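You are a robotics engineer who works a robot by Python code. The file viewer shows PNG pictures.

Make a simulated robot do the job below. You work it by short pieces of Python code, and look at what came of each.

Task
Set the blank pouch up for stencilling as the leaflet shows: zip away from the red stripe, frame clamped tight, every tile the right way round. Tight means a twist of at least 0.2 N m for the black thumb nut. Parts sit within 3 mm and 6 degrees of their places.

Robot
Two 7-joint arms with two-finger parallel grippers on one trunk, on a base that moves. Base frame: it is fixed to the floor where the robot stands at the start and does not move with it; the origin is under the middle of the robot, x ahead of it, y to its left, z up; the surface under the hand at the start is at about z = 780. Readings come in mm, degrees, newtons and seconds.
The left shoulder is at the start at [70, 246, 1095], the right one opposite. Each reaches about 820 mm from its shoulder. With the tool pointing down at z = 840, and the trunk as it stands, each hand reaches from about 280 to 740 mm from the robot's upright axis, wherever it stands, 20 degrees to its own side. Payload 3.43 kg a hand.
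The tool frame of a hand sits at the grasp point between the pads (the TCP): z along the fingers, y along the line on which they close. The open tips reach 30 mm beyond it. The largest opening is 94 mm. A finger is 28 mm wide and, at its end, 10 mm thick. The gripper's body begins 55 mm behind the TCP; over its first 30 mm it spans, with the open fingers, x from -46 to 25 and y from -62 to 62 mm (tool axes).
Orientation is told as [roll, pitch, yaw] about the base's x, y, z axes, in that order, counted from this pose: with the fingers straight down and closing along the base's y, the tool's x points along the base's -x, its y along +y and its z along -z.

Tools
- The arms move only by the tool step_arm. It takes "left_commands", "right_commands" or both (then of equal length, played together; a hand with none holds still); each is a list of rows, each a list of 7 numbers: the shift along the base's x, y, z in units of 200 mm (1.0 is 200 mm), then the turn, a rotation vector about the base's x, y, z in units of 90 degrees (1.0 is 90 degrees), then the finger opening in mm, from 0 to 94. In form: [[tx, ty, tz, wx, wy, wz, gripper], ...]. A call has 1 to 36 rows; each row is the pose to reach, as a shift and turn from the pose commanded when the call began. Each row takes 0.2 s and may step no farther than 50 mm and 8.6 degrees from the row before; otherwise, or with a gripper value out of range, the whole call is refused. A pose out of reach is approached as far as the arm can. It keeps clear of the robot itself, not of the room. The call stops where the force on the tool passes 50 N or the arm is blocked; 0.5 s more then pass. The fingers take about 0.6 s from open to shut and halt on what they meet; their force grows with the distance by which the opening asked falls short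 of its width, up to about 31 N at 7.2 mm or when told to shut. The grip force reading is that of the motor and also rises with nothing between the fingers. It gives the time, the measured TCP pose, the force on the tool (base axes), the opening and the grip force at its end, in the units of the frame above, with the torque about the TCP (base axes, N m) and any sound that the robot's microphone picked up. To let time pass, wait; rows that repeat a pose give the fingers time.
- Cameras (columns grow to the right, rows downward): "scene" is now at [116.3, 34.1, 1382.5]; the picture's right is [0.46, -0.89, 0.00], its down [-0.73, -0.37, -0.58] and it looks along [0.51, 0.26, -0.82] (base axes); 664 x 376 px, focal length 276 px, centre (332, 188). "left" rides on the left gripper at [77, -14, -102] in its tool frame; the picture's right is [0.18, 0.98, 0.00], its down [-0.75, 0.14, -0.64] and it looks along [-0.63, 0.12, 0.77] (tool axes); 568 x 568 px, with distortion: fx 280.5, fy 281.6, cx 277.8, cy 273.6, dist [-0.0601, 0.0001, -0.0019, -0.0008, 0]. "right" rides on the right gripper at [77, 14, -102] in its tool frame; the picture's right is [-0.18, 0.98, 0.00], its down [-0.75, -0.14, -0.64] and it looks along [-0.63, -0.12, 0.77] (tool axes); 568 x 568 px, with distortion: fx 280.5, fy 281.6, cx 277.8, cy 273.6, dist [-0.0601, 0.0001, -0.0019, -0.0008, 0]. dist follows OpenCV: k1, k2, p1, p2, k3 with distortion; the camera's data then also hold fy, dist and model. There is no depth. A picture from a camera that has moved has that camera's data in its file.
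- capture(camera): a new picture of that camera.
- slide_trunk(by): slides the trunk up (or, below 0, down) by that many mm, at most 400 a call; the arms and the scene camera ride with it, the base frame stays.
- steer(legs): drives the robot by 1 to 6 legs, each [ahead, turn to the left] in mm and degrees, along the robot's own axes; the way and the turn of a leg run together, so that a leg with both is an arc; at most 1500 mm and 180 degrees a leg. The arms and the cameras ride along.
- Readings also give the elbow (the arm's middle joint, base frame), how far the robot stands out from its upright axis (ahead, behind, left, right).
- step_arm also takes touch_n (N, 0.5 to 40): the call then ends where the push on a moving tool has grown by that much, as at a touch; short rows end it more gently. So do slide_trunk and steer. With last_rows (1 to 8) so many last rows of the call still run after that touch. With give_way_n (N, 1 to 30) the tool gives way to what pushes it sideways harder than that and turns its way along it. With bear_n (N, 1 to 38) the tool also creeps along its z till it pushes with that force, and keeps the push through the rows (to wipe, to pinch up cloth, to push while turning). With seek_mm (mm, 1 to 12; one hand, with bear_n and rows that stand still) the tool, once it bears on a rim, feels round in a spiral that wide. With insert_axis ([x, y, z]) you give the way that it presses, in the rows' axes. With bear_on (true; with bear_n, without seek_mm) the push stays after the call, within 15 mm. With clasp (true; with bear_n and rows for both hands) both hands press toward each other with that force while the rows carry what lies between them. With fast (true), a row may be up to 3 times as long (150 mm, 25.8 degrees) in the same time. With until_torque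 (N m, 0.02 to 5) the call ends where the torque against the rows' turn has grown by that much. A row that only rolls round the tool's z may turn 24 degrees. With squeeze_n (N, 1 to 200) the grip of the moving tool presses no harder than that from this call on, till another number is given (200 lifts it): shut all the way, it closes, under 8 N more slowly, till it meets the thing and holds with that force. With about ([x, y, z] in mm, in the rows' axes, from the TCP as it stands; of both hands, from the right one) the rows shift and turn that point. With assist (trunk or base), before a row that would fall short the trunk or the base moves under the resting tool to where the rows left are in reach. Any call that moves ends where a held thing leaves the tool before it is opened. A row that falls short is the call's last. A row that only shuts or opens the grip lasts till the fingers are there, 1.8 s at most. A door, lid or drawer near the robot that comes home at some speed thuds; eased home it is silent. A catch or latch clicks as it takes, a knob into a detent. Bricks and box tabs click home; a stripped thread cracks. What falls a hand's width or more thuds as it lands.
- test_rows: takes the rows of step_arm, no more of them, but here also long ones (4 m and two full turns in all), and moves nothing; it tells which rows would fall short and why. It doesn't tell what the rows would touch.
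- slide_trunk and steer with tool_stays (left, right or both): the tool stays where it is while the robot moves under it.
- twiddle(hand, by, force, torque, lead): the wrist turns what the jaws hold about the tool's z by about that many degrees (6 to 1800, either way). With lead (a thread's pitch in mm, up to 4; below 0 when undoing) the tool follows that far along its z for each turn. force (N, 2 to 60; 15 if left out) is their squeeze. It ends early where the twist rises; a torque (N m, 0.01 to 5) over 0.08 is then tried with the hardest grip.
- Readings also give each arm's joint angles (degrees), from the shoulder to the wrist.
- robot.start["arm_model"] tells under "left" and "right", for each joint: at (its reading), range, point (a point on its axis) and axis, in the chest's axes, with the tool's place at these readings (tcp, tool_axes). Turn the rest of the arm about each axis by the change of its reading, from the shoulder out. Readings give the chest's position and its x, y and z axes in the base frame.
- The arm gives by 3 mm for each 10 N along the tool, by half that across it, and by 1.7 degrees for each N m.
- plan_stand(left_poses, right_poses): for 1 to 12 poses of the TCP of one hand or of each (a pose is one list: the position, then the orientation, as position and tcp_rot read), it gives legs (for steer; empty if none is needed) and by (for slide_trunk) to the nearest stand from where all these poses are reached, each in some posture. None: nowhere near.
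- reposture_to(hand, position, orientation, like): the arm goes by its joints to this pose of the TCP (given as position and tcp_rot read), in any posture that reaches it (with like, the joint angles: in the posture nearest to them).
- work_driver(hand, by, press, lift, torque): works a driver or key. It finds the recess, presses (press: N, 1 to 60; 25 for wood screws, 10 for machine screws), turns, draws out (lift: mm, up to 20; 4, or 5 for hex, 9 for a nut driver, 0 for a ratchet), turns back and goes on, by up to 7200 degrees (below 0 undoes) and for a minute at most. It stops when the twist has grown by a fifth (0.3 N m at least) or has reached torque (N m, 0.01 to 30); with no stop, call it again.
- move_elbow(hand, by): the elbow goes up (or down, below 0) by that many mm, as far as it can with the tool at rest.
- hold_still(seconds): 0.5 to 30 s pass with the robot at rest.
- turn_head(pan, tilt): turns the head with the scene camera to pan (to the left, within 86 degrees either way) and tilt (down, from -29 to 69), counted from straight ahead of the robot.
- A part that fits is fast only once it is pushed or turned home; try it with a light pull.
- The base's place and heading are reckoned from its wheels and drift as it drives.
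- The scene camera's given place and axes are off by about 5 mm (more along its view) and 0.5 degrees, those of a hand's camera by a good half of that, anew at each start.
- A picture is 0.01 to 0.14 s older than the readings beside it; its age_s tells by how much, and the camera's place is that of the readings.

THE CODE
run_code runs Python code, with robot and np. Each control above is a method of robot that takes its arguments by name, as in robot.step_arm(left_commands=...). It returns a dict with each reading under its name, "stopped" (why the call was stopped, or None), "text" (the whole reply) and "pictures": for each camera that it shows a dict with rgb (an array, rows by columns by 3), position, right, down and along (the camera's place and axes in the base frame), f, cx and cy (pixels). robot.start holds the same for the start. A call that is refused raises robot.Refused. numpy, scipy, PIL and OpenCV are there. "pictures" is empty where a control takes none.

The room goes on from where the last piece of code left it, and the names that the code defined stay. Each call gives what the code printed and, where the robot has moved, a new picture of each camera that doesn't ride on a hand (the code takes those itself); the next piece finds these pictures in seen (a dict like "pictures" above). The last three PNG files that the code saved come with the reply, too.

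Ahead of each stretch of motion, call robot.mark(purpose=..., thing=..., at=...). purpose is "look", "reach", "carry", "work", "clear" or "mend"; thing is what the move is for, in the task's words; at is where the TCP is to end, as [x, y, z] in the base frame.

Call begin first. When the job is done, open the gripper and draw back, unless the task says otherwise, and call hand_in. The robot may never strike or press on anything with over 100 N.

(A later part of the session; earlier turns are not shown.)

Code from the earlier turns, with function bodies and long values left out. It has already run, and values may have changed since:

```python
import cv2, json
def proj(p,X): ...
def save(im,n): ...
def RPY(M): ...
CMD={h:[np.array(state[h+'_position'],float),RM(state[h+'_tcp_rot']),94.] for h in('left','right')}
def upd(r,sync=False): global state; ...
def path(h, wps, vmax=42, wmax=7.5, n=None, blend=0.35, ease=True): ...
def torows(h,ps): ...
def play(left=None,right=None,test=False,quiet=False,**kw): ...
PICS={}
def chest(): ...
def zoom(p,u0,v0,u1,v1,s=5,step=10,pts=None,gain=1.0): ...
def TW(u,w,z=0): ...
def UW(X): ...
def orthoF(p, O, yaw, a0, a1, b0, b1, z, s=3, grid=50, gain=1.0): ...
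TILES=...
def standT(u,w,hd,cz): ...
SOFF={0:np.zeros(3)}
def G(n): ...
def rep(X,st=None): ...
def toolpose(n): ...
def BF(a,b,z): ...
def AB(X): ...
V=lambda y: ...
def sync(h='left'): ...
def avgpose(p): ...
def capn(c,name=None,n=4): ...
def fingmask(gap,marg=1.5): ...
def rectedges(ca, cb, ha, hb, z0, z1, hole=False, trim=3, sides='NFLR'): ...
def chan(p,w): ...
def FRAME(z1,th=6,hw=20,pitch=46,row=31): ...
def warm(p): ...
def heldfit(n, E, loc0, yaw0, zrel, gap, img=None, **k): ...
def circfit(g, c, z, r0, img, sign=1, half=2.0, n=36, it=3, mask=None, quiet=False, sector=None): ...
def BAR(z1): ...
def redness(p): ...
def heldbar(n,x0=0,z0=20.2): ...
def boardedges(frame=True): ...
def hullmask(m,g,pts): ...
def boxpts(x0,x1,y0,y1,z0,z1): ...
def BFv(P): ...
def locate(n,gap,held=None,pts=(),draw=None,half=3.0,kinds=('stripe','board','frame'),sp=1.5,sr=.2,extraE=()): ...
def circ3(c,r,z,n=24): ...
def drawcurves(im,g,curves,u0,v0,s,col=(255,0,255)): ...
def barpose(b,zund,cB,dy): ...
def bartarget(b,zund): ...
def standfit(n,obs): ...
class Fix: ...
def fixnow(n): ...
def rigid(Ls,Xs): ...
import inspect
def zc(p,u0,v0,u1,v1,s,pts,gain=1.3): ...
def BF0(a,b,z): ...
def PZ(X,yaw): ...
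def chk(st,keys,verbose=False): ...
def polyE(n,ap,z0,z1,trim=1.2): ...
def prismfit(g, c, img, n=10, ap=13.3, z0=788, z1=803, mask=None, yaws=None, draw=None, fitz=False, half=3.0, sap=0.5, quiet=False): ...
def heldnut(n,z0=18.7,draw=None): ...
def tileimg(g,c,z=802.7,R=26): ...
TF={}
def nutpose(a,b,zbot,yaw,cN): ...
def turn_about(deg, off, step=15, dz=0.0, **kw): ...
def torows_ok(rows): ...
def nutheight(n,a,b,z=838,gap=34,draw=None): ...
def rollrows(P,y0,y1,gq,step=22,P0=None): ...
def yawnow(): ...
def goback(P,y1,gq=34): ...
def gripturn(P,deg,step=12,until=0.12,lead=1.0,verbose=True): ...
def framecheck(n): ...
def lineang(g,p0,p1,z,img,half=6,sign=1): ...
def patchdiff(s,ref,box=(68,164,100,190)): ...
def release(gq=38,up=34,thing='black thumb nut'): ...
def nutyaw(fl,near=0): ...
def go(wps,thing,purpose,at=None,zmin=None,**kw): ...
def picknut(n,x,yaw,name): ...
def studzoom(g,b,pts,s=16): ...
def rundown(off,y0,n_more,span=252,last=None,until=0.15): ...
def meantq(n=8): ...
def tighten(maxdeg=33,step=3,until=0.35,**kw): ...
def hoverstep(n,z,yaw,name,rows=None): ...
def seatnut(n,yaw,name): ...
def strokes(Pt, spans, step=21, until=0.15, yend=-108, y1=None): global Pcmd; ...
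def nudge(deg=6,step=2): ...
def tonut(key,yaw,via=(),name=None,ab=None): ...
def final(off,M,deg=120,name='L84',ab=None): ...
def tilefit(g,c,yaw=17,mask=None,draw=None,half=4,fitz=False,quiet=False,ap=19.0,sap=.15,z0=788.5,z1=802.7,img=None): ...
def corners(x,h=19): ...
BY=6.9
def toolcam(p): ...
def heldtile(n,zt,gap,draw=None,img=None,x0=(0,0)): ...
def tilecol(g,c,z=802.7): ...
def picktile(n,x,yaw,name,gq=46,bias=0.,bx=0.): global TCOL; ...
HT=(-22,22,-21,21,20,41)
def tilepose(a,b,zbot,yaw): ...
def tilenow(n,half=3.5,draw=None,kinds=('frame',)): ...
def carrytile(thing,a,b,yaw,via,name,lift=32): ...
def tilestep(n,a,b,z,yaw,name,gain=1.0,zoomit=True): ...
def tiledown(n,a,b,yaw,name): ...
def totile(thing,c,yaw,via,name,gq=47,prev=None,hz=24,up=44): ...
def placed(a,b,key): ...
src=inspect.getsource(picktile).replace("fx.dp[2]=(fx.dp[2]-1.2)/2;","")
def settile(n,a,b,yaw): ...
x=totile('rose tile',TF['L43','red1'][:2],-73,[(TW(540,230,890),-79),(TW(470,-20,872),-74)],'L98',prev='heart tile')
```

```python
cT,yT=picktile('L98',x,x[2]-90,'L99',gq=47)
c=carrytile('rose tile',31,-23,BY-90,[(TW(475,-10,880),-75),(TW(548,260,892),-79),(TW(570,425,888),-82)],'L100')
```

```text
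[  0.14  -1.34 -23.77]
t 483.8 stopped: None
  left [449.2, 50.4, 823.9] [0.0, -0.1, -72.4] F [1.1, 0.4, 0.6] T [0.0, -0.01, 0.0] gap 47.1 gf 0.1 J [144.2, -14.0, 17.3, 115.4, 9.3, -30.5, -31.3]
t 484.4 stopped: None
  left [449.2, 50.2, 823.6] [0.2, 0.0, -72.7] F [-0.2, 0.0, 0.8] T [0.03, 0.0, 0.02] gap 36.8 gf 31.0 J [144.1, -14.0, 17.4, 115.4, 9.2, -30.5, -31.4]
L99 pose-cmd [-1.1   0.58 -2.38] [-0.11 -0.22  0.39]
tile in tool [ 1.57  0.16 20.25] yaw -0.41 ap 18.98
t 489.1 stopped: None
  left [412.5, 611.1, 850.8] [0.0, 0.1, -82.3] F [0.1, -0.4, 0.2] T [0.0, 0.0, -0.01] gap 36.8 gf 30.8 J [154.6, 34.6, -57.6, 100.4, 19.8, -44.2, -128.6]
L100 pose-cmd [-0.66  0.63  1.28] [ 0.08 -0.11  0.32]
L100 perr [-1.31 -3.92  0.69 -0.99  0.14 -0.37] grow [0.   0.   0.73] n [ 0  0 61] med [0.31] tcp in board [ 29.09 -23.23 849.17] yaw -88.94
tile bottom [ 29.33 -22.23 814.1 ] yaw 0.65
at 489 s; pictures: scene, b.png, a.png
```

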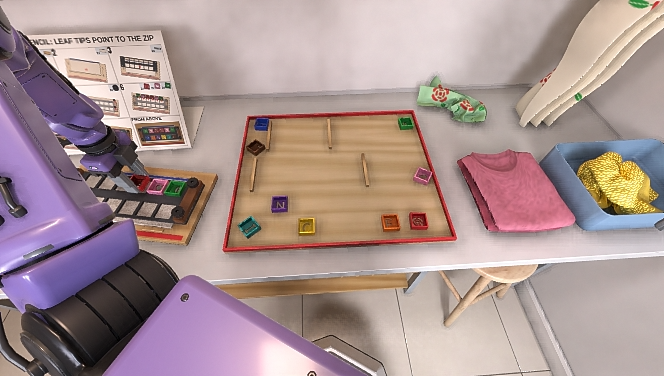

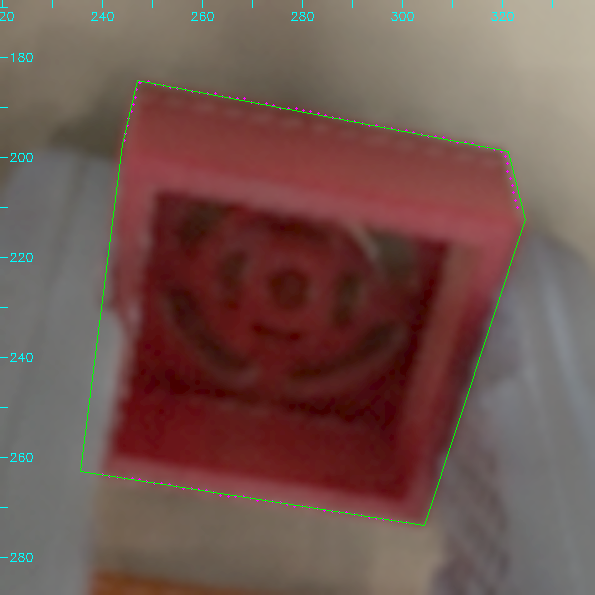

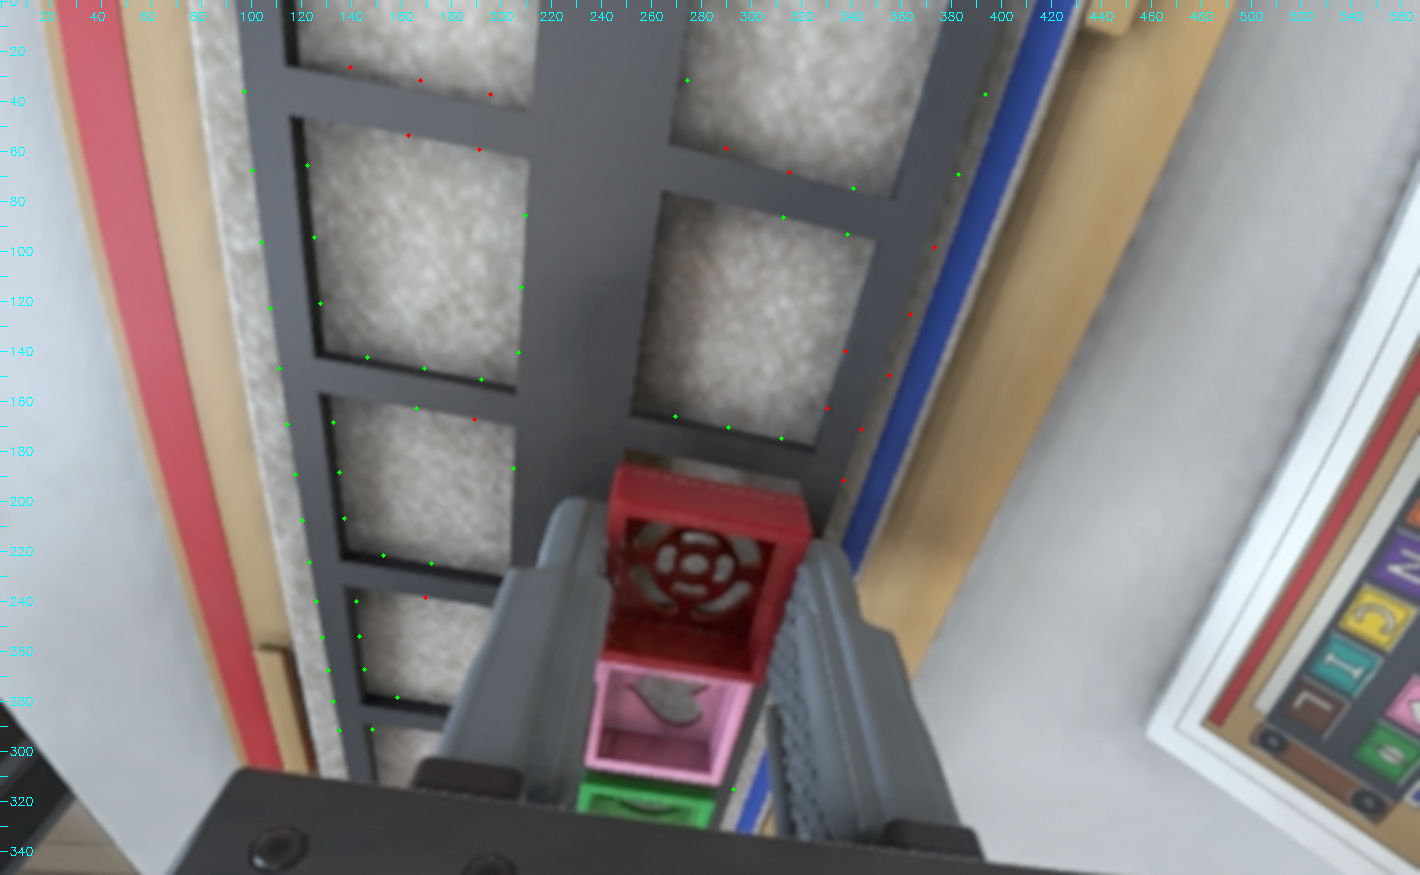

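```python
LOCSRC=inspect.getsource(locate)
old="return np.r_[r,np.ravel(ex_),e[:6]/[sp,sp,sp,sr,sr,sr],(e[6:]-[0,0,.5])/.3]"
assert old in LOCSRC
LOCSRC=LOCSRC.replace(old,"return np.r_[np.sign(r)*2*np.sqrt(np.log1p((r/2)**2))*wd,np.ravel(ex_),e[:6]/[sp,sp,sp,sr,sr,sr],(e[6:]-[0,0,.6])/.3]").replace("loss='cauchy',f_scale=2)",")").replace("extraE=()):","extraE=(),wd=.6):").replace("res=sol.fun[:len(D)]*.5","res=((Q-proj(G(n),X))*N).sum(1)-grow[K];global LASTD;LASTD=(X,Q,N,res)")
exec(LOCSRC)
for n,ab in(('L91',(31,-115)),('L96',(31,-69)),('L100',(31,-23))):
    T,M=locate(n,37,held=HT,kinds=('frame',),half=3.5,sp=2.5,sr=.25,draw='a.png')
c=tilenow('L100')
X,Q,N,res=LASTD
import collections
dd=collections.defaultdict(list)
for X_,r_ in zip(X,res):
    a,b,z=AB(X_);key=('a',round(a),'z',round(z)) if round(abs(a),1) in(11,51,57) else ('b',round(b),'z',round(z),np.sign(a))
    dd[key].append(r_)
for k in sorted(dd,key=str): print(k,len(dd[k]),np.mean(dd[k]).round(2))
print(AB(G('L100')['position']))
```

```text
L91 perr [-1.64 -1.52  2.8  -0.08 -0.03 -0.23] grow [0.   0.   0.75] n [ 0  0 41] med [0.37] tcp in board [  29.4  -115.28  844.81] yaw -90.05
L96 perr [-1.1   0.23  0.29 -0.05  0.18 -0.03] grow [0.  0.  0.7] n [ 0  0 55] med [0.28] tcp in board [ 30.24 -69.01 848.23] yaw -90.83
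L100 perr [-0.77 -0.76  0.1  -0.11  0.07  0.05] grow [0.   0.   0.67] n [ 0  0 60] med [0.28] tcp in board [ 29.6  -23.67 850.41] yaw -89.31
L100 perr [-0.77 -0.76  0.1  -0.11  0.07  0.05] grow [0.   0.   0.67] n [ 0  0 60] med [0.28] tcp in board [ 29.6  -23.67 850.41] yaw -89.31
tile bottom [ 29.88 -22.11 815.36] yaw 0.28
('a', -11, 'z', 808) 4 -0.56
('a', -51, 'z', 802) 10 0.09
('a', -57, 'z', 808) 14 0.12
('a', 11, 'z', 802) 1 1.89
('a', 51, 'z', 802) 5 0.32
('a', 57, 'z', 808) 4 0.04
('b', -3, 'z', 808, np.float64(-1.0)) 2 -0.73
('b', -43, 'z', 802, np.float64(-1.0)) 2 -0.13
('b', -49, 'z', 808, np.float64(-1.0)) 1 -1.36
('b', -89, 'z', 802, np.float64(-1.0)) 1 -0.16
('b', 3, 'z', 802, np.float64(-1.0)) 3 -0.35
('b', 3, 'z', 802, np.float64(1.0)) 3 -0.22
('b', 43, 'z', 808, np.float64(-1.0)) 2 0.3
('b', 43, 'z', 808, np.float64(1.0)) 2 0.01
('b', 49, 'z', 802, np.float64(-1.0)) 3 2.02
('b', 49, 'z', 802, np.float64(1.0)) 3 0.46
[ 15.52  53.78 948.87]
at 489 s; pictures: a.png
```

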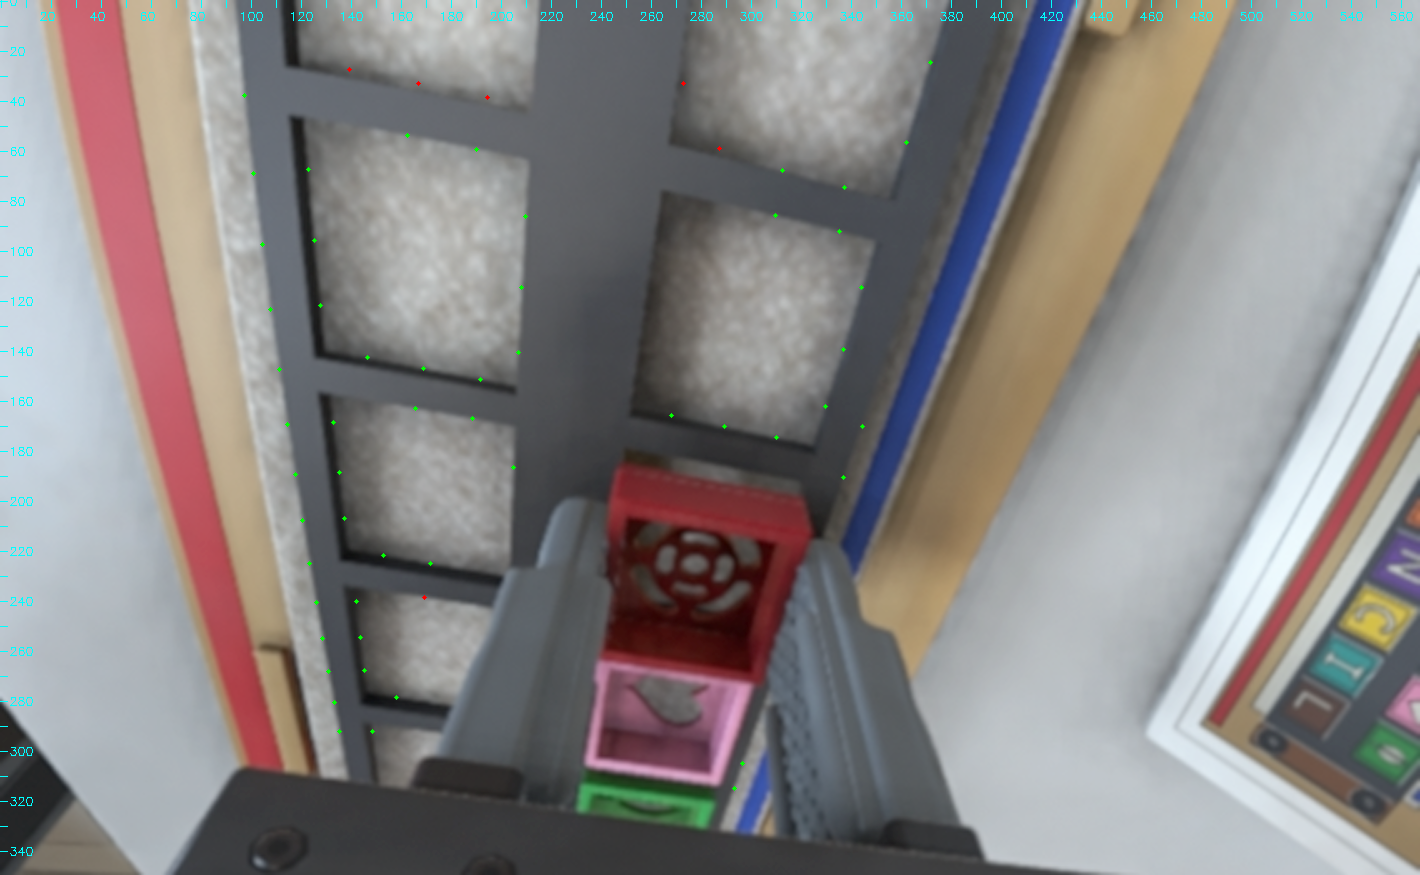

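```python
def tilenow(n,half=3.5,draw=None,kinds=('frame',)):
    T,M=locate(n,37.2,held=HT,kinds=kinds,half=half,sp=1.5,sr=.22,draw=draw);c=AB(T+M@[cT[0],cT[1],cT[2]+14.8]);print('tile bottom',c,'yaw',round((RPY(M)[2]+yT-BY+45)%90-45,2));return c
c=tilenow('L100')
c=settile('L100',31,-23,BY-90)
```

```text
L100 perr [-0.66 -0.68  0.14 -0.08  0.04  0.03] grow [-0.    0.    0.67] n [ 0  0 60] med [0.27] tcp in board [ 29.65 -23.69 850.38] yaw -89.32
tile bottom [ 29.9  -22.12 815.34] yaw 0.27
[ 1.1  -0.62 -5.34]
t 490.0 stopped: None
  left [414.1, 611.5, 844.2] [-0.3, -0.1, -82.8] F [0.1, 0.1, -0.4] T [-0.01, -0.01, 0.01] gap 36.8 gf 31.1 J [153.6, 35.4, -56.8, 99.8, 19.4, -44.1, -128.5]
L101 pose-cmd [-0.69  1.12 -0.08] [-0.17  0.13  0.06]
L101 perr [-0.94 -0.07  0.04 -0.07  0.14 -0.06] grow [0.   0.   0.67] n [ 0  0 60] med [0.29] tcp in board [ 30.71 -24.34 844.17] yaw -89.71
tile bottom [ 30.71 -22.89 809.12] yaw -0.12
[ 0.17 -0.21 -0.01]
t 491.6 stopped: stopped in row 5 (left hand): the force on the tool changed by as much as was asked; the commanded pose now lies on the row's line, as far along as the tool got
  left [413.9, 611.0, 838.3] [-0.2, -0.1, -82.9] F [-0.3, 0.4, 0.0] T [0.0, -0.03, 0.0] gap 36.8 gf 30.9 J [153.3, 36.1, -56.5, 99.7, 19.1, -43.2, -128.6]
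L102 pose-cmd [ 0.27 -0.23  0.53] [-0.   -0.    0.09]
L102 perr [-0.96 -0.85  0.09 -0.07  0.17 -0.05] grow [0.   0.   0.71] n [ 0  0 59] med [0.31] tcp in board [ 30.7  -24.36 838.31] yaw -89.6
tile bottom [ 30.8  -22.88 803.26] yaw -0.01
tile in tool [ 0.85 -0.47 20.25] yaw 0.06 ap 18.53
last picture 102 SEATED
at 492 s; pictures: scene, b.png
```

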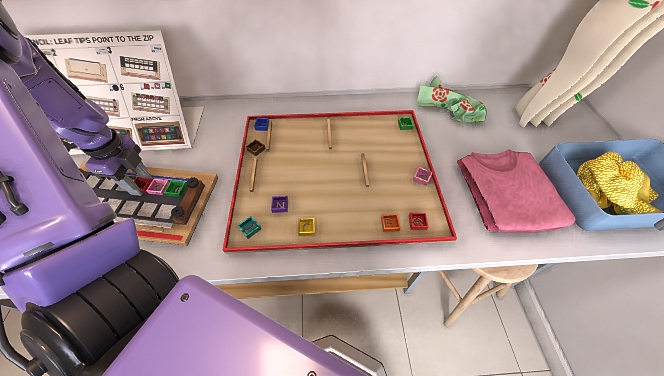

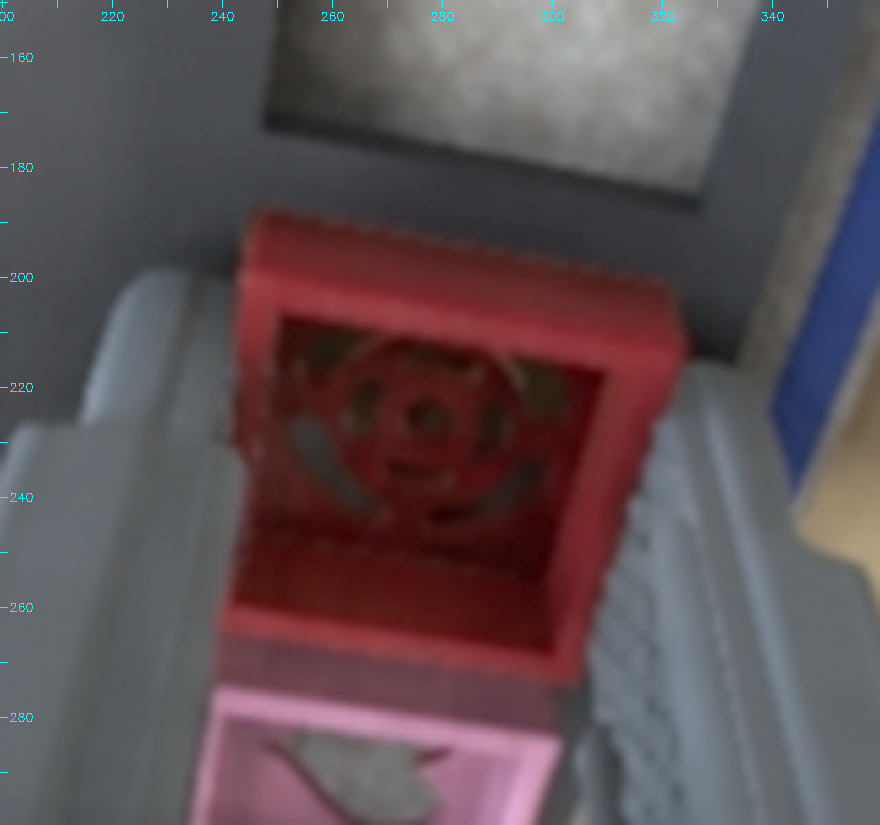

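```python
placed(31,-23,'red1');ZT=825.8
x=totile('rose tile',TW(443.7,-215.5,0),-73,[(TW(545,230,890),-79),(TW(470,-150,874),-74)],'L103',prev='rose tile')
```

```text
t 496.6 stopped: None
  left [485.3, -77.0, 849.2] [0.2, 0.2, -72.4] F [-0.1, -0.2, 0.2] T [-0.02, 0.05, 0.0] gap 45.7 gf 0.2 J [131.5, -14.1, 30.2, 87.9, -5.8, -52.9, -1.3]
L103 pose-cmd [-1.93 -1.86 -0.67] [ 0.26 -0.1   0.55]
prism [488.05 -76.9   12.53  19.02   0.    -0.45] n 179 med px 0.13
tile at [ 444.24 -216.23    0.  ]
at 497 s; pictures: scene, b.png, a.png
```

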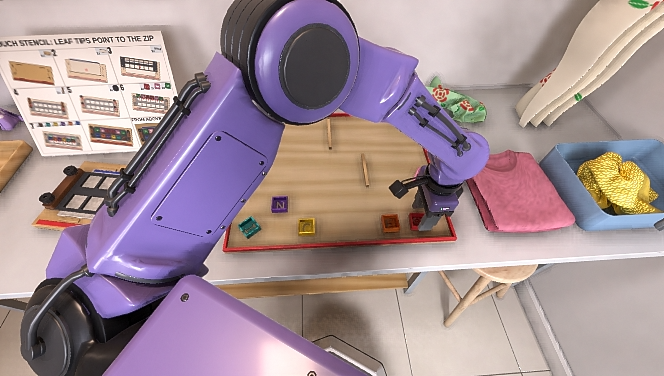

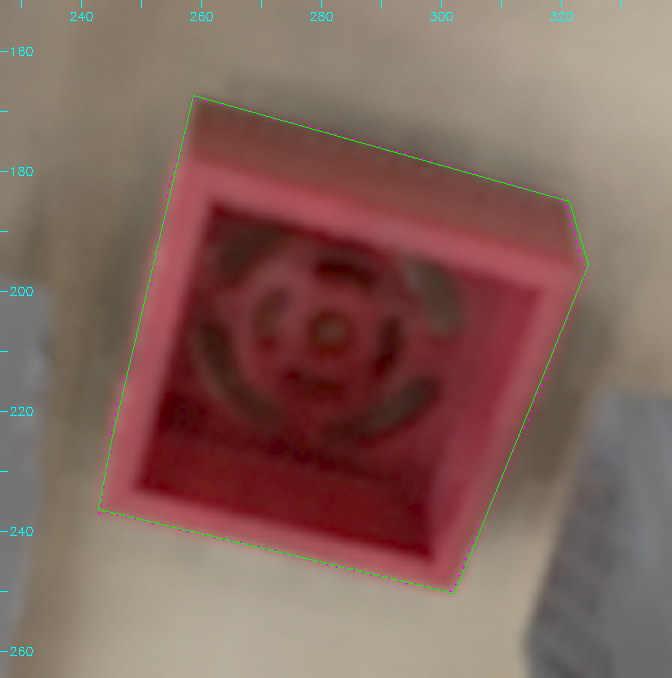

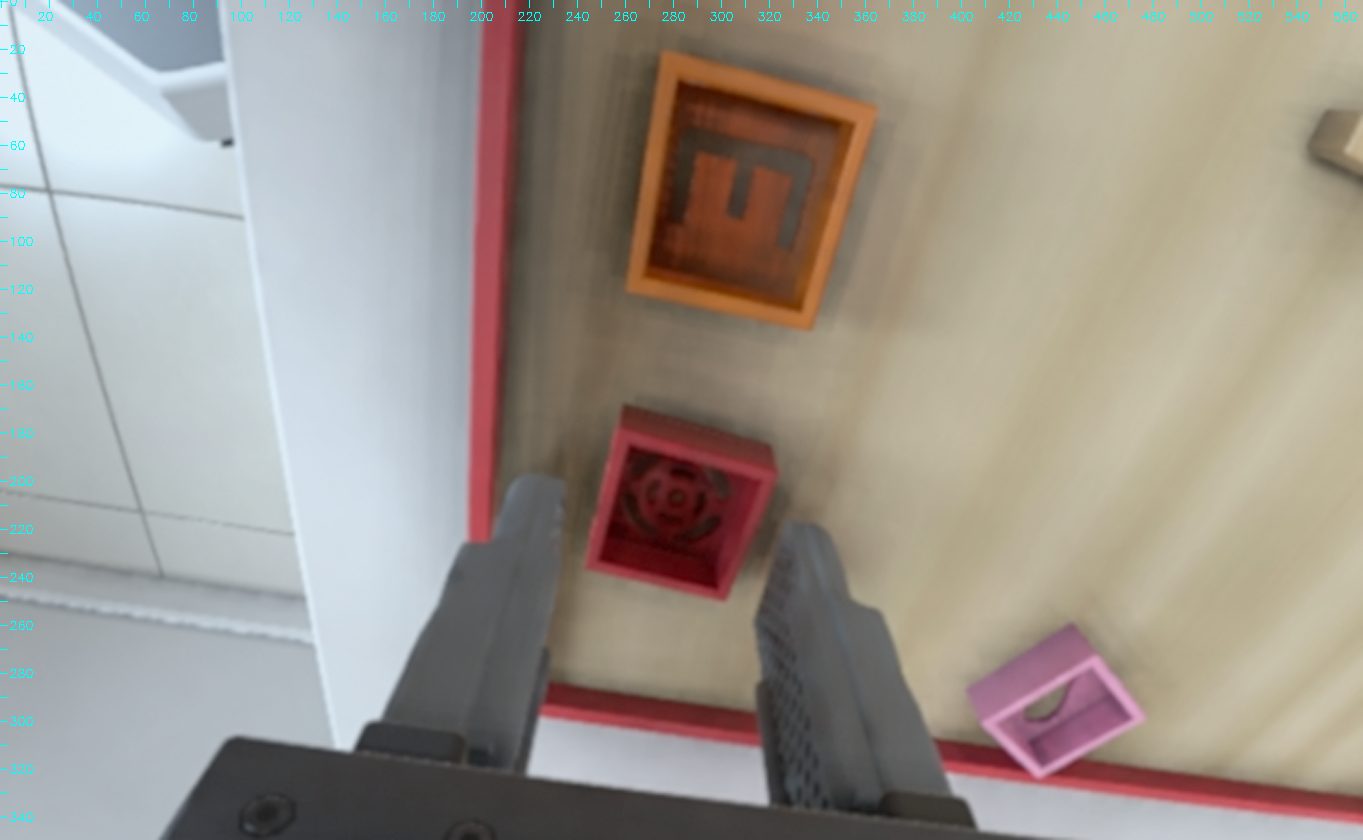

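```python
x0_=TF['L40','red1'];im=orthoF(G('L40'),x0_[:2],x0_[2],-19,19,-19,19,789.5,10,0,gain=1.5)
im2=orthoF(G('L103'),x[:2],x[2],-19,19,-19,19,789.5,10,0,gain=1.8)
save(np.hstack([im,np.rot90(im),im2]),'c.png')
CMD['left'][2]=47
cT,yT=picktile('L103',x,x[2]-90,'L104',gq=47)
c=carrytile('rose tile',31,23,BY-90,[(TW(480,-130,880),-77),(TW(552,260,892),-79),(TW(578,470,888),-82)],'L105')
```

```text
[  2.66   1.32 -23.33]
t 498.2 stopped: None
  left [490.0, -75.7, 826.2] [0.1, 0.0, -77.5] F [0.2, -1.2, -1.6] T [-0.01, 0.01, 0.01] gap 45.7 gf 0.0 J [127.8, -14.0, 29.3, 86.9, -8.9, -50.3, -6.3]
t 498.8 stopped: None
  left [490.0, -75.9, 826.2] [0.1, 0.0, -77.5] F [0.6, 0.3, 1.7] T [-0.01, -0.01, 0.0] gap 36.8 gf 30.9 J [127.8, -14.0, 29.3, 86.8, -8.9, -50.4, -6.3]
L104 pose-cmd [ 0.01 -1.38 -0.16] [ 0.24 -0.22  0.45]
tile in tool [-0.88  0.69 23.51] yaw 0.05 ap 19.26
t 504.6 stopped: None
  left [407.9, 656.9, 852.9] [0.3, 0.2, -82.8] F [-0.2, 0.7, 0.1] T [0.0, 0.03, 0.03] gap 36.8 gf 30.9 J [154.7, 40.0, -60.4, 91.8, 20.2, -48.9, -130.5]
L105 pose-cmd [ 0.66 -1.92 -0.28] [ 0.3  -0.31  0.36]
L105 perr [-1.37 -0.46 -0.51  0.    0.07 -0.06] grow [0.   0.   0.65] n [ 0  0 59] med [0.24] tcp in board [ 29.42  22.33 852.63] yaw -89.64
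tile bottom [ 30.35  21.64 814.32] yaw 0.41
at 505 s; pictures: scene, c.png, b.png, a.png
```

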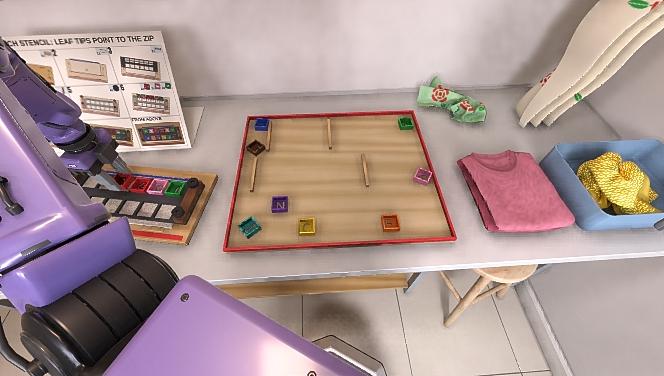

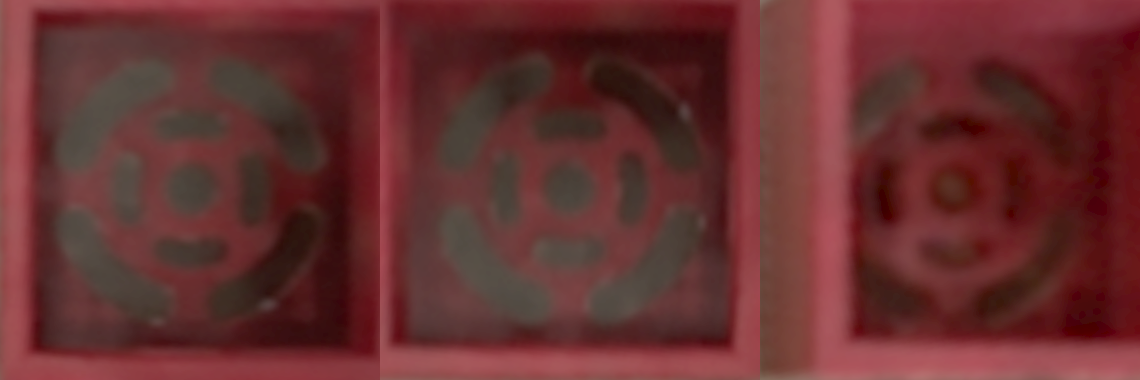

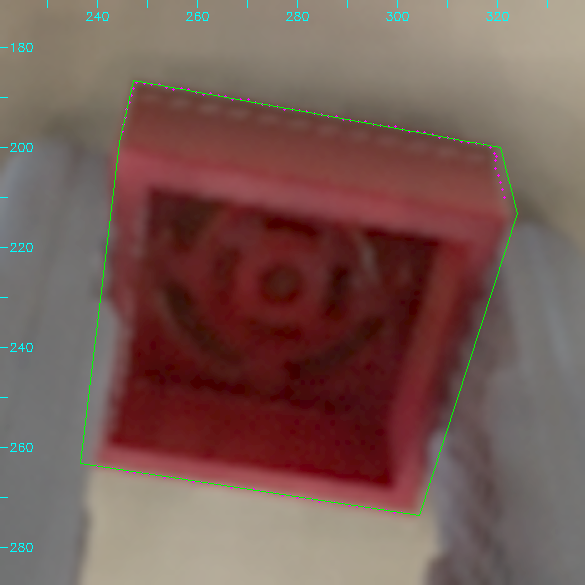

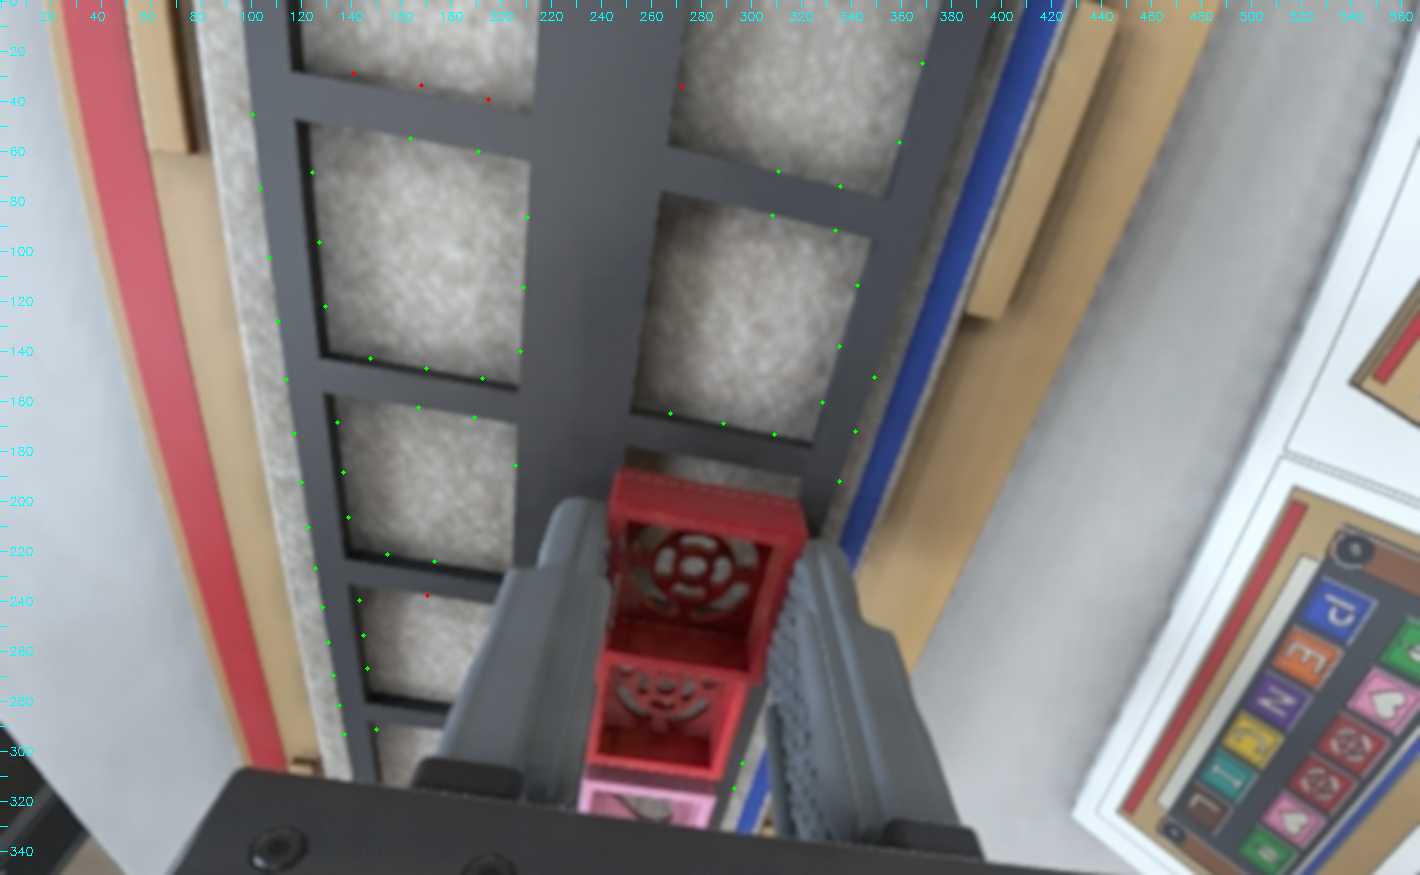

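```python
cT[1]=0.15
c=settile('L105',31,23,BY-90)
```

```text
[ 1.05  1.45 -4.32]
t 505.4 stopped: None
  left [408.5, 660.5, 848.1] [-0.1, -0.4, -83.3] F [0.3, -0.1, -0.7] T [-0.01, 0.01, 0.02] gap 36.8 gf 31.2 J [154.1, 41.3, -59.8, 90.3, 20.1, -50.0, -130.3]
L106 pose-cmd [ 0.44 -0.71 -0.65] [-0.06 -0.26  0.29]
L106 perr [-1.02  0.78 -0.11 -0.04  0.12 -0.01] grow [0.   0.   0.68] n [ 0  0 61] med [0.27] tcp in board [ 31.25  23.72 848.49] yaw -90.13
tile bottom [ 31.39  22.58 810.18] yaw -0.08
[-0.42  0.11  0.01]
t 507.2 stopped: stopped in row 6 (left hand): the force on the tool changed by as much as was asked; the commanded pose now lies on the row's line, as far along as the tool got
  left [409.1, 660.0, 840.4] [-0.2, 0.1, -83.3] F [-0.7, 0.3, 0.3] T [-0.02, 0.01, -0.01] gap 36.8 gf 31.3 J [153.3, 42.0, -59.3, 90.2, 19.4, -48.5, -130.5]
L107 pose-cmd [-0.54 -0.06  0.19] [ 0.03 -0.04  0.06]
L107 perr [-1.18 -0.24  0.22 -0.08  0.09  0.02] grow [0.   0.   0.72] n [ 0  0 54] med [0.36] tcp in board [ 30.8   24.5  840.39] yaw -90.14
tile bottom [ 30.91  23.67 802.08] yaw -0.09
tile in tool [-2.14 -1.04 23.51] yaw 0.38 ap 18.17
last picture 107 SEATED
at 507 s; pictures: scene, b.png
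```

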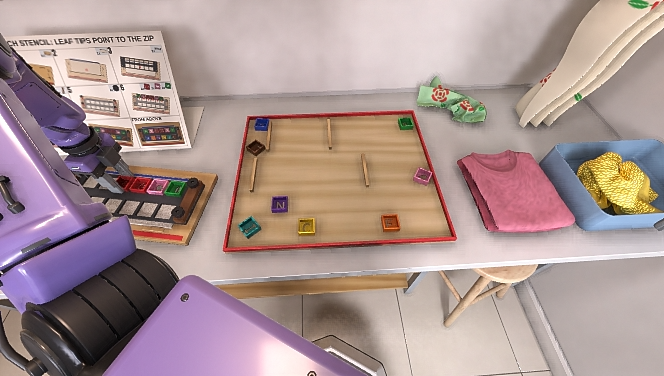

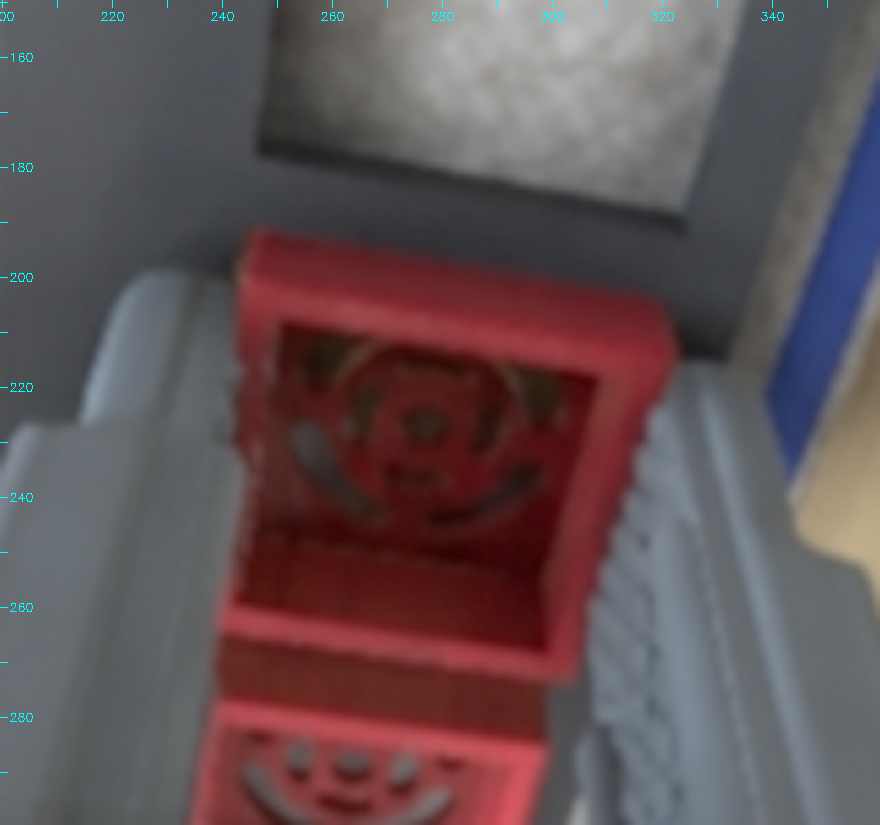

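```python
def bestviews(c,k=4,zmin=0):
    out=[]
    for n in PICS:
        if n[0]!='L': continue
        g=G(n);X=np.r_[c[:2],795];d=X-g['position']
        if d@g['along']<40: continue
        q=proj(g,X)
        if not(20<q[0]<548 and 20<q[1]<300): continue
        if fingmask(60)[int(q[1]),int(q[0])] and False: continue
        out.append((np.linalg.norm(d)/(-d[2]/np.linalg.norm(d))**1.5,n))
    return [n for _,n in sorted(out)[:k]]
rowsim=[]
for k in('pink2','green2','P','L'):
    u,w,_=TILES[k];c=TW(u,w,0);ns=bestviews(c,5);print(k,ns)
    ims=[orthoF(G(n),c,17,-45,45,-45,45,797,3,0,gain=1.5) for n in ns]
    for im,n in zip(ims,ns): cv2.putText(im,n,(5,15),0,.5,(0,255,255),1)
    while len(ims)<5: ims.append(np.zeros((270,270,3),np.uint8))
    rowsim.append(np.hstack(ims))
save(np.vstack(rowsim),'a.png')
```

```text
pink2 ['L26', 'L25', 'L103', 'L43']
green2 ['L32', 'L31', 'L0', 'L5', 'L9']
P ['L5', 'L0']
L ['L5', 'L72', 'L73', 'L85', 'L86']
at 507 s; pictures: a.png
```

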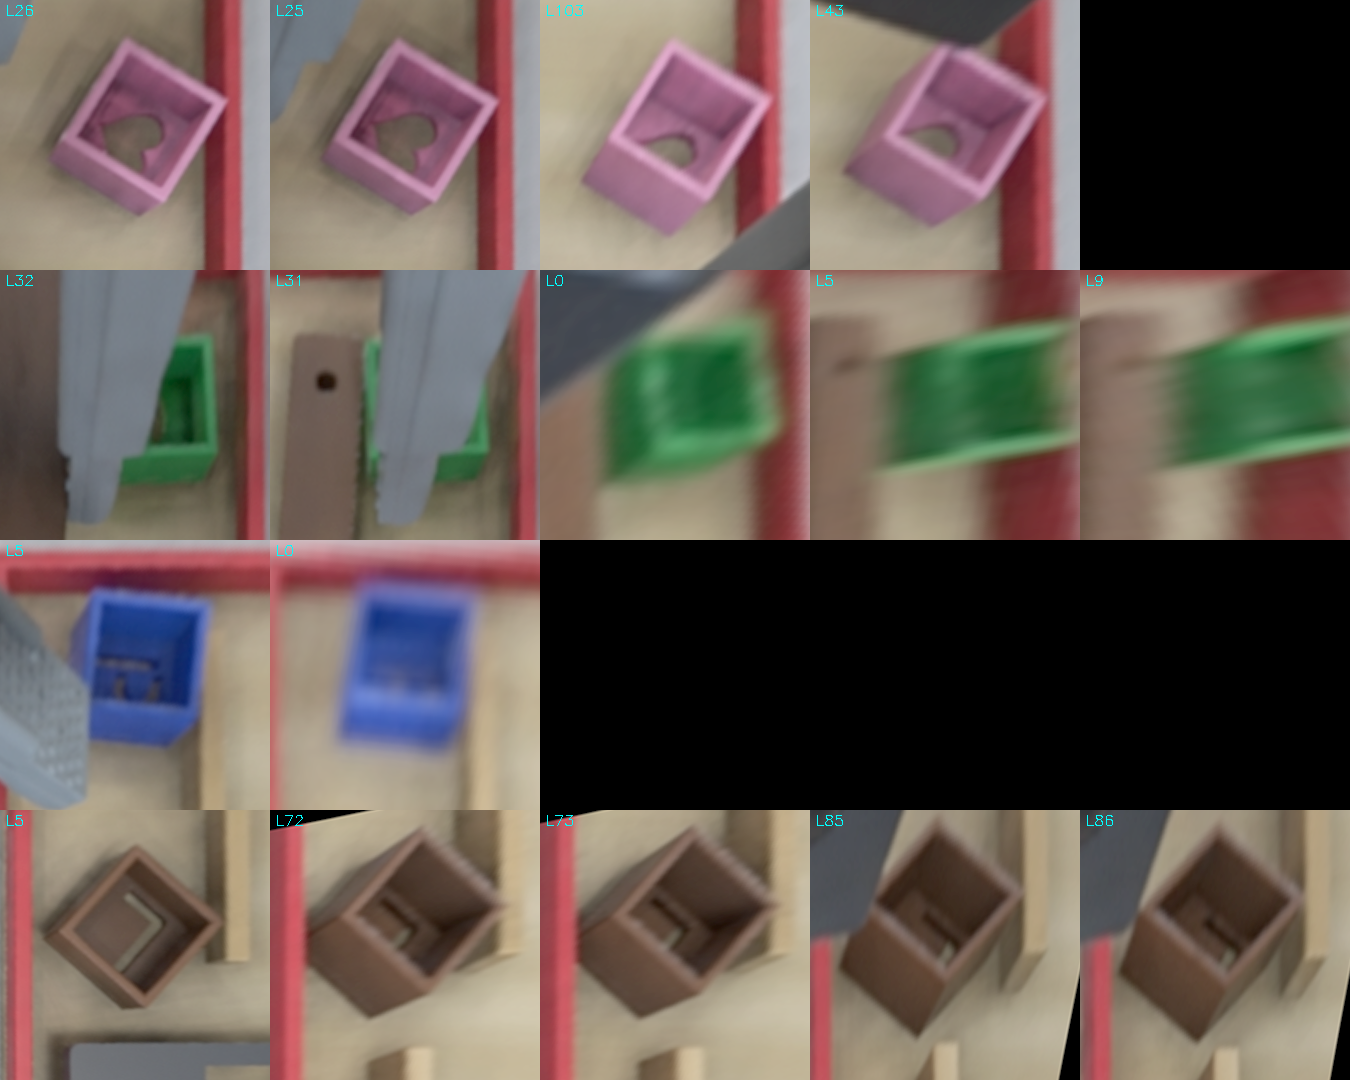

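```python
chD=standT(100.7,-31.2,-45.5,1092);chC=standT(21.6,29.5,-29.5,1092)
def tstseq(seq,ch):
    c0,A0=chest();c,A=ch;rows=[(c0+A0@A.T@(np.array(p)-c),A0@A.T@V(y),46) for p,y in seq]
    return robot.test_rows(left_commands=torows('left',rows))['text'][:260]
# rows may be long in test_rows; keep each turn under 90 deg
print('pink2 A',tstseq([(TW(700,280,890),-110),(TW(620,-50,890),-160),(TW(577,-259,885),-194.5),(TW(577,-259,828),-194.5),(TW(600,-100,890),-165),(TW(620,200,890),-125),(BF(31,69,885),-83),(BF(31,69,843),-83)],chD))
for y in(-68,22,-158):
    print('green2',y,tstseq([(TW(700,280,890),-100),(TW(740,-50,890),(y-90)/2),(TW(787,-257,870),y),(TW(787,-257,826),y)],chD))
print('win',tstseq([(BF(31,115,885),-83),(BF(31,115,841),-83)],chD),tstseq([(BF(31,0,885),0),(BF(31,115,885),80),(BF(31,115,841),97)],chD))
print('pre',tstseq([(TW(560,260,890),-125),(TW(542,-58,890),-178.5)],chC))
for n in('L25','L26','L103','L43'):
    g=G(n);xx=tilefit(g,TW(577,-259,0),17-31.5,half=5,quiet=True);print(UW(xx[:3]*[1,1,0]),xx[2]-17,xx[3])
```

```text
pink2 A every row is in reach
green2 -68 every row is in reach
green2 22 every row is in reach
green2 -158 every row is in reach
win every row is in reach left hand would fall short: row 3 (row 3: joint 5, 7 at its end (1 is at the shoulder); short by 19.0 mm and 148.0 degrees; another posture of the arm reaches the last pose; with assist the robot looks for a place from which the rows are in reach)
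pre every row is in reach
[ 578.89 -259.76   -0.  ] -31.69699293447079 19.172927531597576
[ 578.77 -259.17   -0.  ] -31.950611092282223 19.194707394839842
[ 576.04 -258.8    -0.  ] -32.04173522199925 19.123372782261242
[ 577.8  -258.79   -0.  ] -31.89219625148437 19.12108389773234
at 507 s; pictures: scene
```

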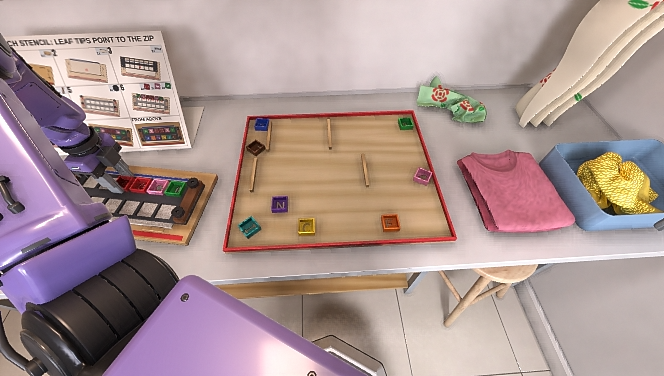

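```python
placed(31,23,'red2')
P0,M0,_=CMD['left']
robot.mark(purpose='clear',thing='rose tile',at=(P0+[0,0,44]).tolist());play(left=[(P0,M0,45)],quiet=True)
X=TW(578,-259.2,829)
r=go([(P0+[0,0,46],M0,46),(rep(TW(560,260,892)),V(-125),46),(rep(TW(543,-58,880)),V(-179),46)],'heart tile','reach',at=rep(X),zmin=840,vmax=44,wmax=8.2)
capn('scene','S108',3);capn('left','L108',4)
r=robot.steer(legs=[[100,-16]]);upd(r,True);sync();print(r['stopped'],r['robot x, y, heading'],UW(r['left_position']),r['left_tcp_rot'])
CURST=4;SOFF[4]=SOFF[3].copy()
p=capn('left','L109',5);s=capn('scene','S109',4);g=G('L109')
save(zoom(p,0,0,568,350,2.4,gain=1.4),'a.png')
x=tilefit(g,X,17-31.9,mask=fingmask(46),half=7,draw='b.png');print(UW(x[:3]*[1,1,0]))
```

```text
t 511.6 stopped: None
  left [535.3, 101.5, 880.9] [0.3, 0.2, -178.6] F [-0.4, -0.1, 1.0] T [0.0, -0.01, -0.05] gap 45.8 gf 0.1 J [144.7, -4.3, 8.3, 104.9, 10.1, -45.8, -143.5]
L108 pose-cmd [-1.77 -1.31  0.49] [-0.26 -0.18  0.29]
None [111.8, 4.7, -28.3] [ 578.   -252.94  881.  ] [0.2, 0.2, 165.7]
L109 pose-cmd [-0.26  0.06  0.36] [-0.01  0.03 -0.07]
prism [630.74 -78.03 -14.71  19.3    0.    -0.02] n 161 med px 0.14
[ 580.36 -259.03   -0.  ]
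at 514 s; pictures: scene, a.png, b.png
```

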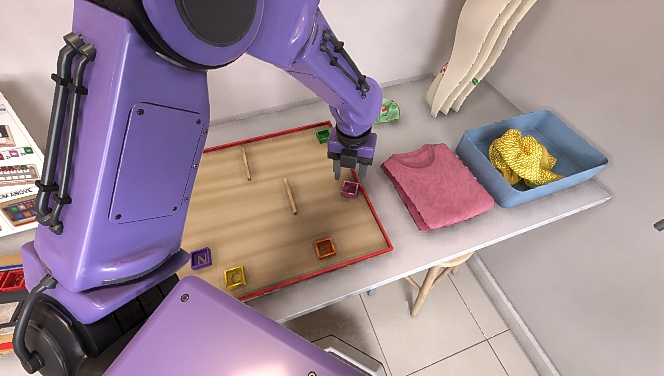

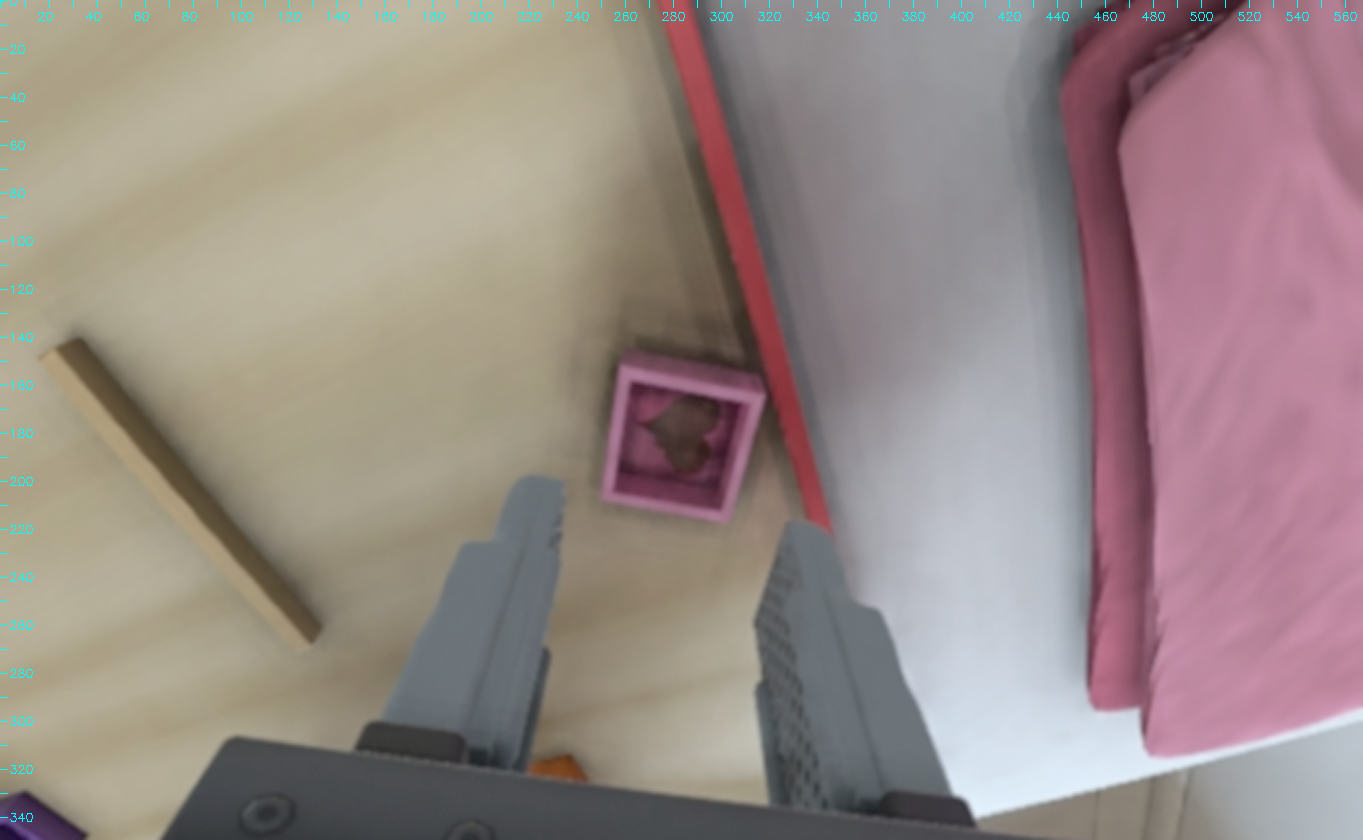

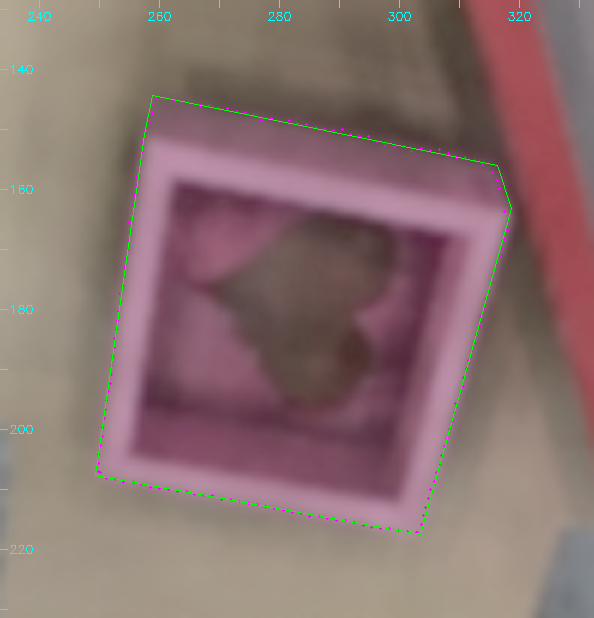

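```python
MK=None
res_=[]
for n in('L109','L26','L25','L103','L43'):
    g=G(n);xx=tilefit(g,x[:2] if n=='L109' else TW(578,-259,0),17-31.9,half=5,quiet=True,mask=fingmask(46) if n=='L109' else None);wt=UW(xx[:3]*[1,1,0])[1]
    im=chan(g,[1,-1,0]);u0,u1=(600,650) if n=='L109' else (520,555)
    o=lineang(g,TW(u0,-294,0),TW(u1,-294,0),797,im,half=4,sign=1)
    cam=UW(g['position']);res_.append((-294+o[1]-wt,(-294-cam[1])/(cam[2]-797)));print(n,o,res_[-1])
A=np.array(res_);k,b=np.polyfit(A[:,1],A[:,0],1);print('outer edge rel tile',b,'rim top z',797+k)
```

```text
L109 (np.float64(0.09), np.float64(0.6), 13, np.float64(0.08)) (np.float64(-34.38479003323488), np.float64(-0.0596329432422707))
L26 (np.float64(0.19), np.float64(-0.49), 9, np.float64(0.04)) (np.float64(-35.30274944858036), np.float64(-0.7173623907405231))
L25 (np.float64(0.07), np.float64(-1.09), 9, np.float64(0.02)) (np.float64(-35.34273309895781), np.float64(-0.6777052649640682))
L103 (np.float64(6.93), np.float64(0.61), 9, np.float64(2.13)) (np.float64(-34.59266153743977), np.float64(-1.0226739485168108))
L43 (np.float64(-0.1), np.float64(-0.95), 9, np.float64(0.05)) (np.float64(-36.204580779509), np.float64(-1.2672847916229022))
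outer edge rel tile -34.34560367635555 rim top z 798.0947581995387
at 514 s; pictures: none, as the robot has not moved
```

```python
fx=fixnow('L109');yaw=x[2]-180
P1,M1=fx(np.r_[x[:2],842.],V(yaw));print(P1-CMD['left'][0],yaw)
robot.mark(purpose='reach',thing='heart tile',at=(P1-[0,0,13]).tolist())
r=play(left=path('left',[(P1+[0,0,12],M1,46),(P1,M1,46)],vmax=20))
p=capn('left','L110',5);g=G('L110')
x=tilefit(g,x[:2],x[2],mask=fingmask(46),half=4,draw='b.png',fitz=True,sap=.02);T,M=toolpose('L110');print(M.T@(np.r_[x[:2],802.7+x[4]]-T))
```

```text
[  4.49  -3.86 -39.2 ] -194.70787585666176
t 514.9 stopped: None
  left [631.8, -78.1, 841.6] [0.2, 0.1, 165.7] F [-0.1, -0.5, 0.3] T [0.01, 0.01, 0.01] gap 45.8 gf 0.2 J [138.2, -4.9, 7.9, 102.4, 8.0, -41.2, -144.2]
L110 pose-cmd [ 0.23 -0.67 -0.11] [-0.17 -0.01  0.17]
prism [632.09 -78.98 -14.65  18.98   1.22  -0.01] n 188 med px 0.14
[ 0.84 -0.11 37.61]
at 515 s; pictures: scene, b.png
```

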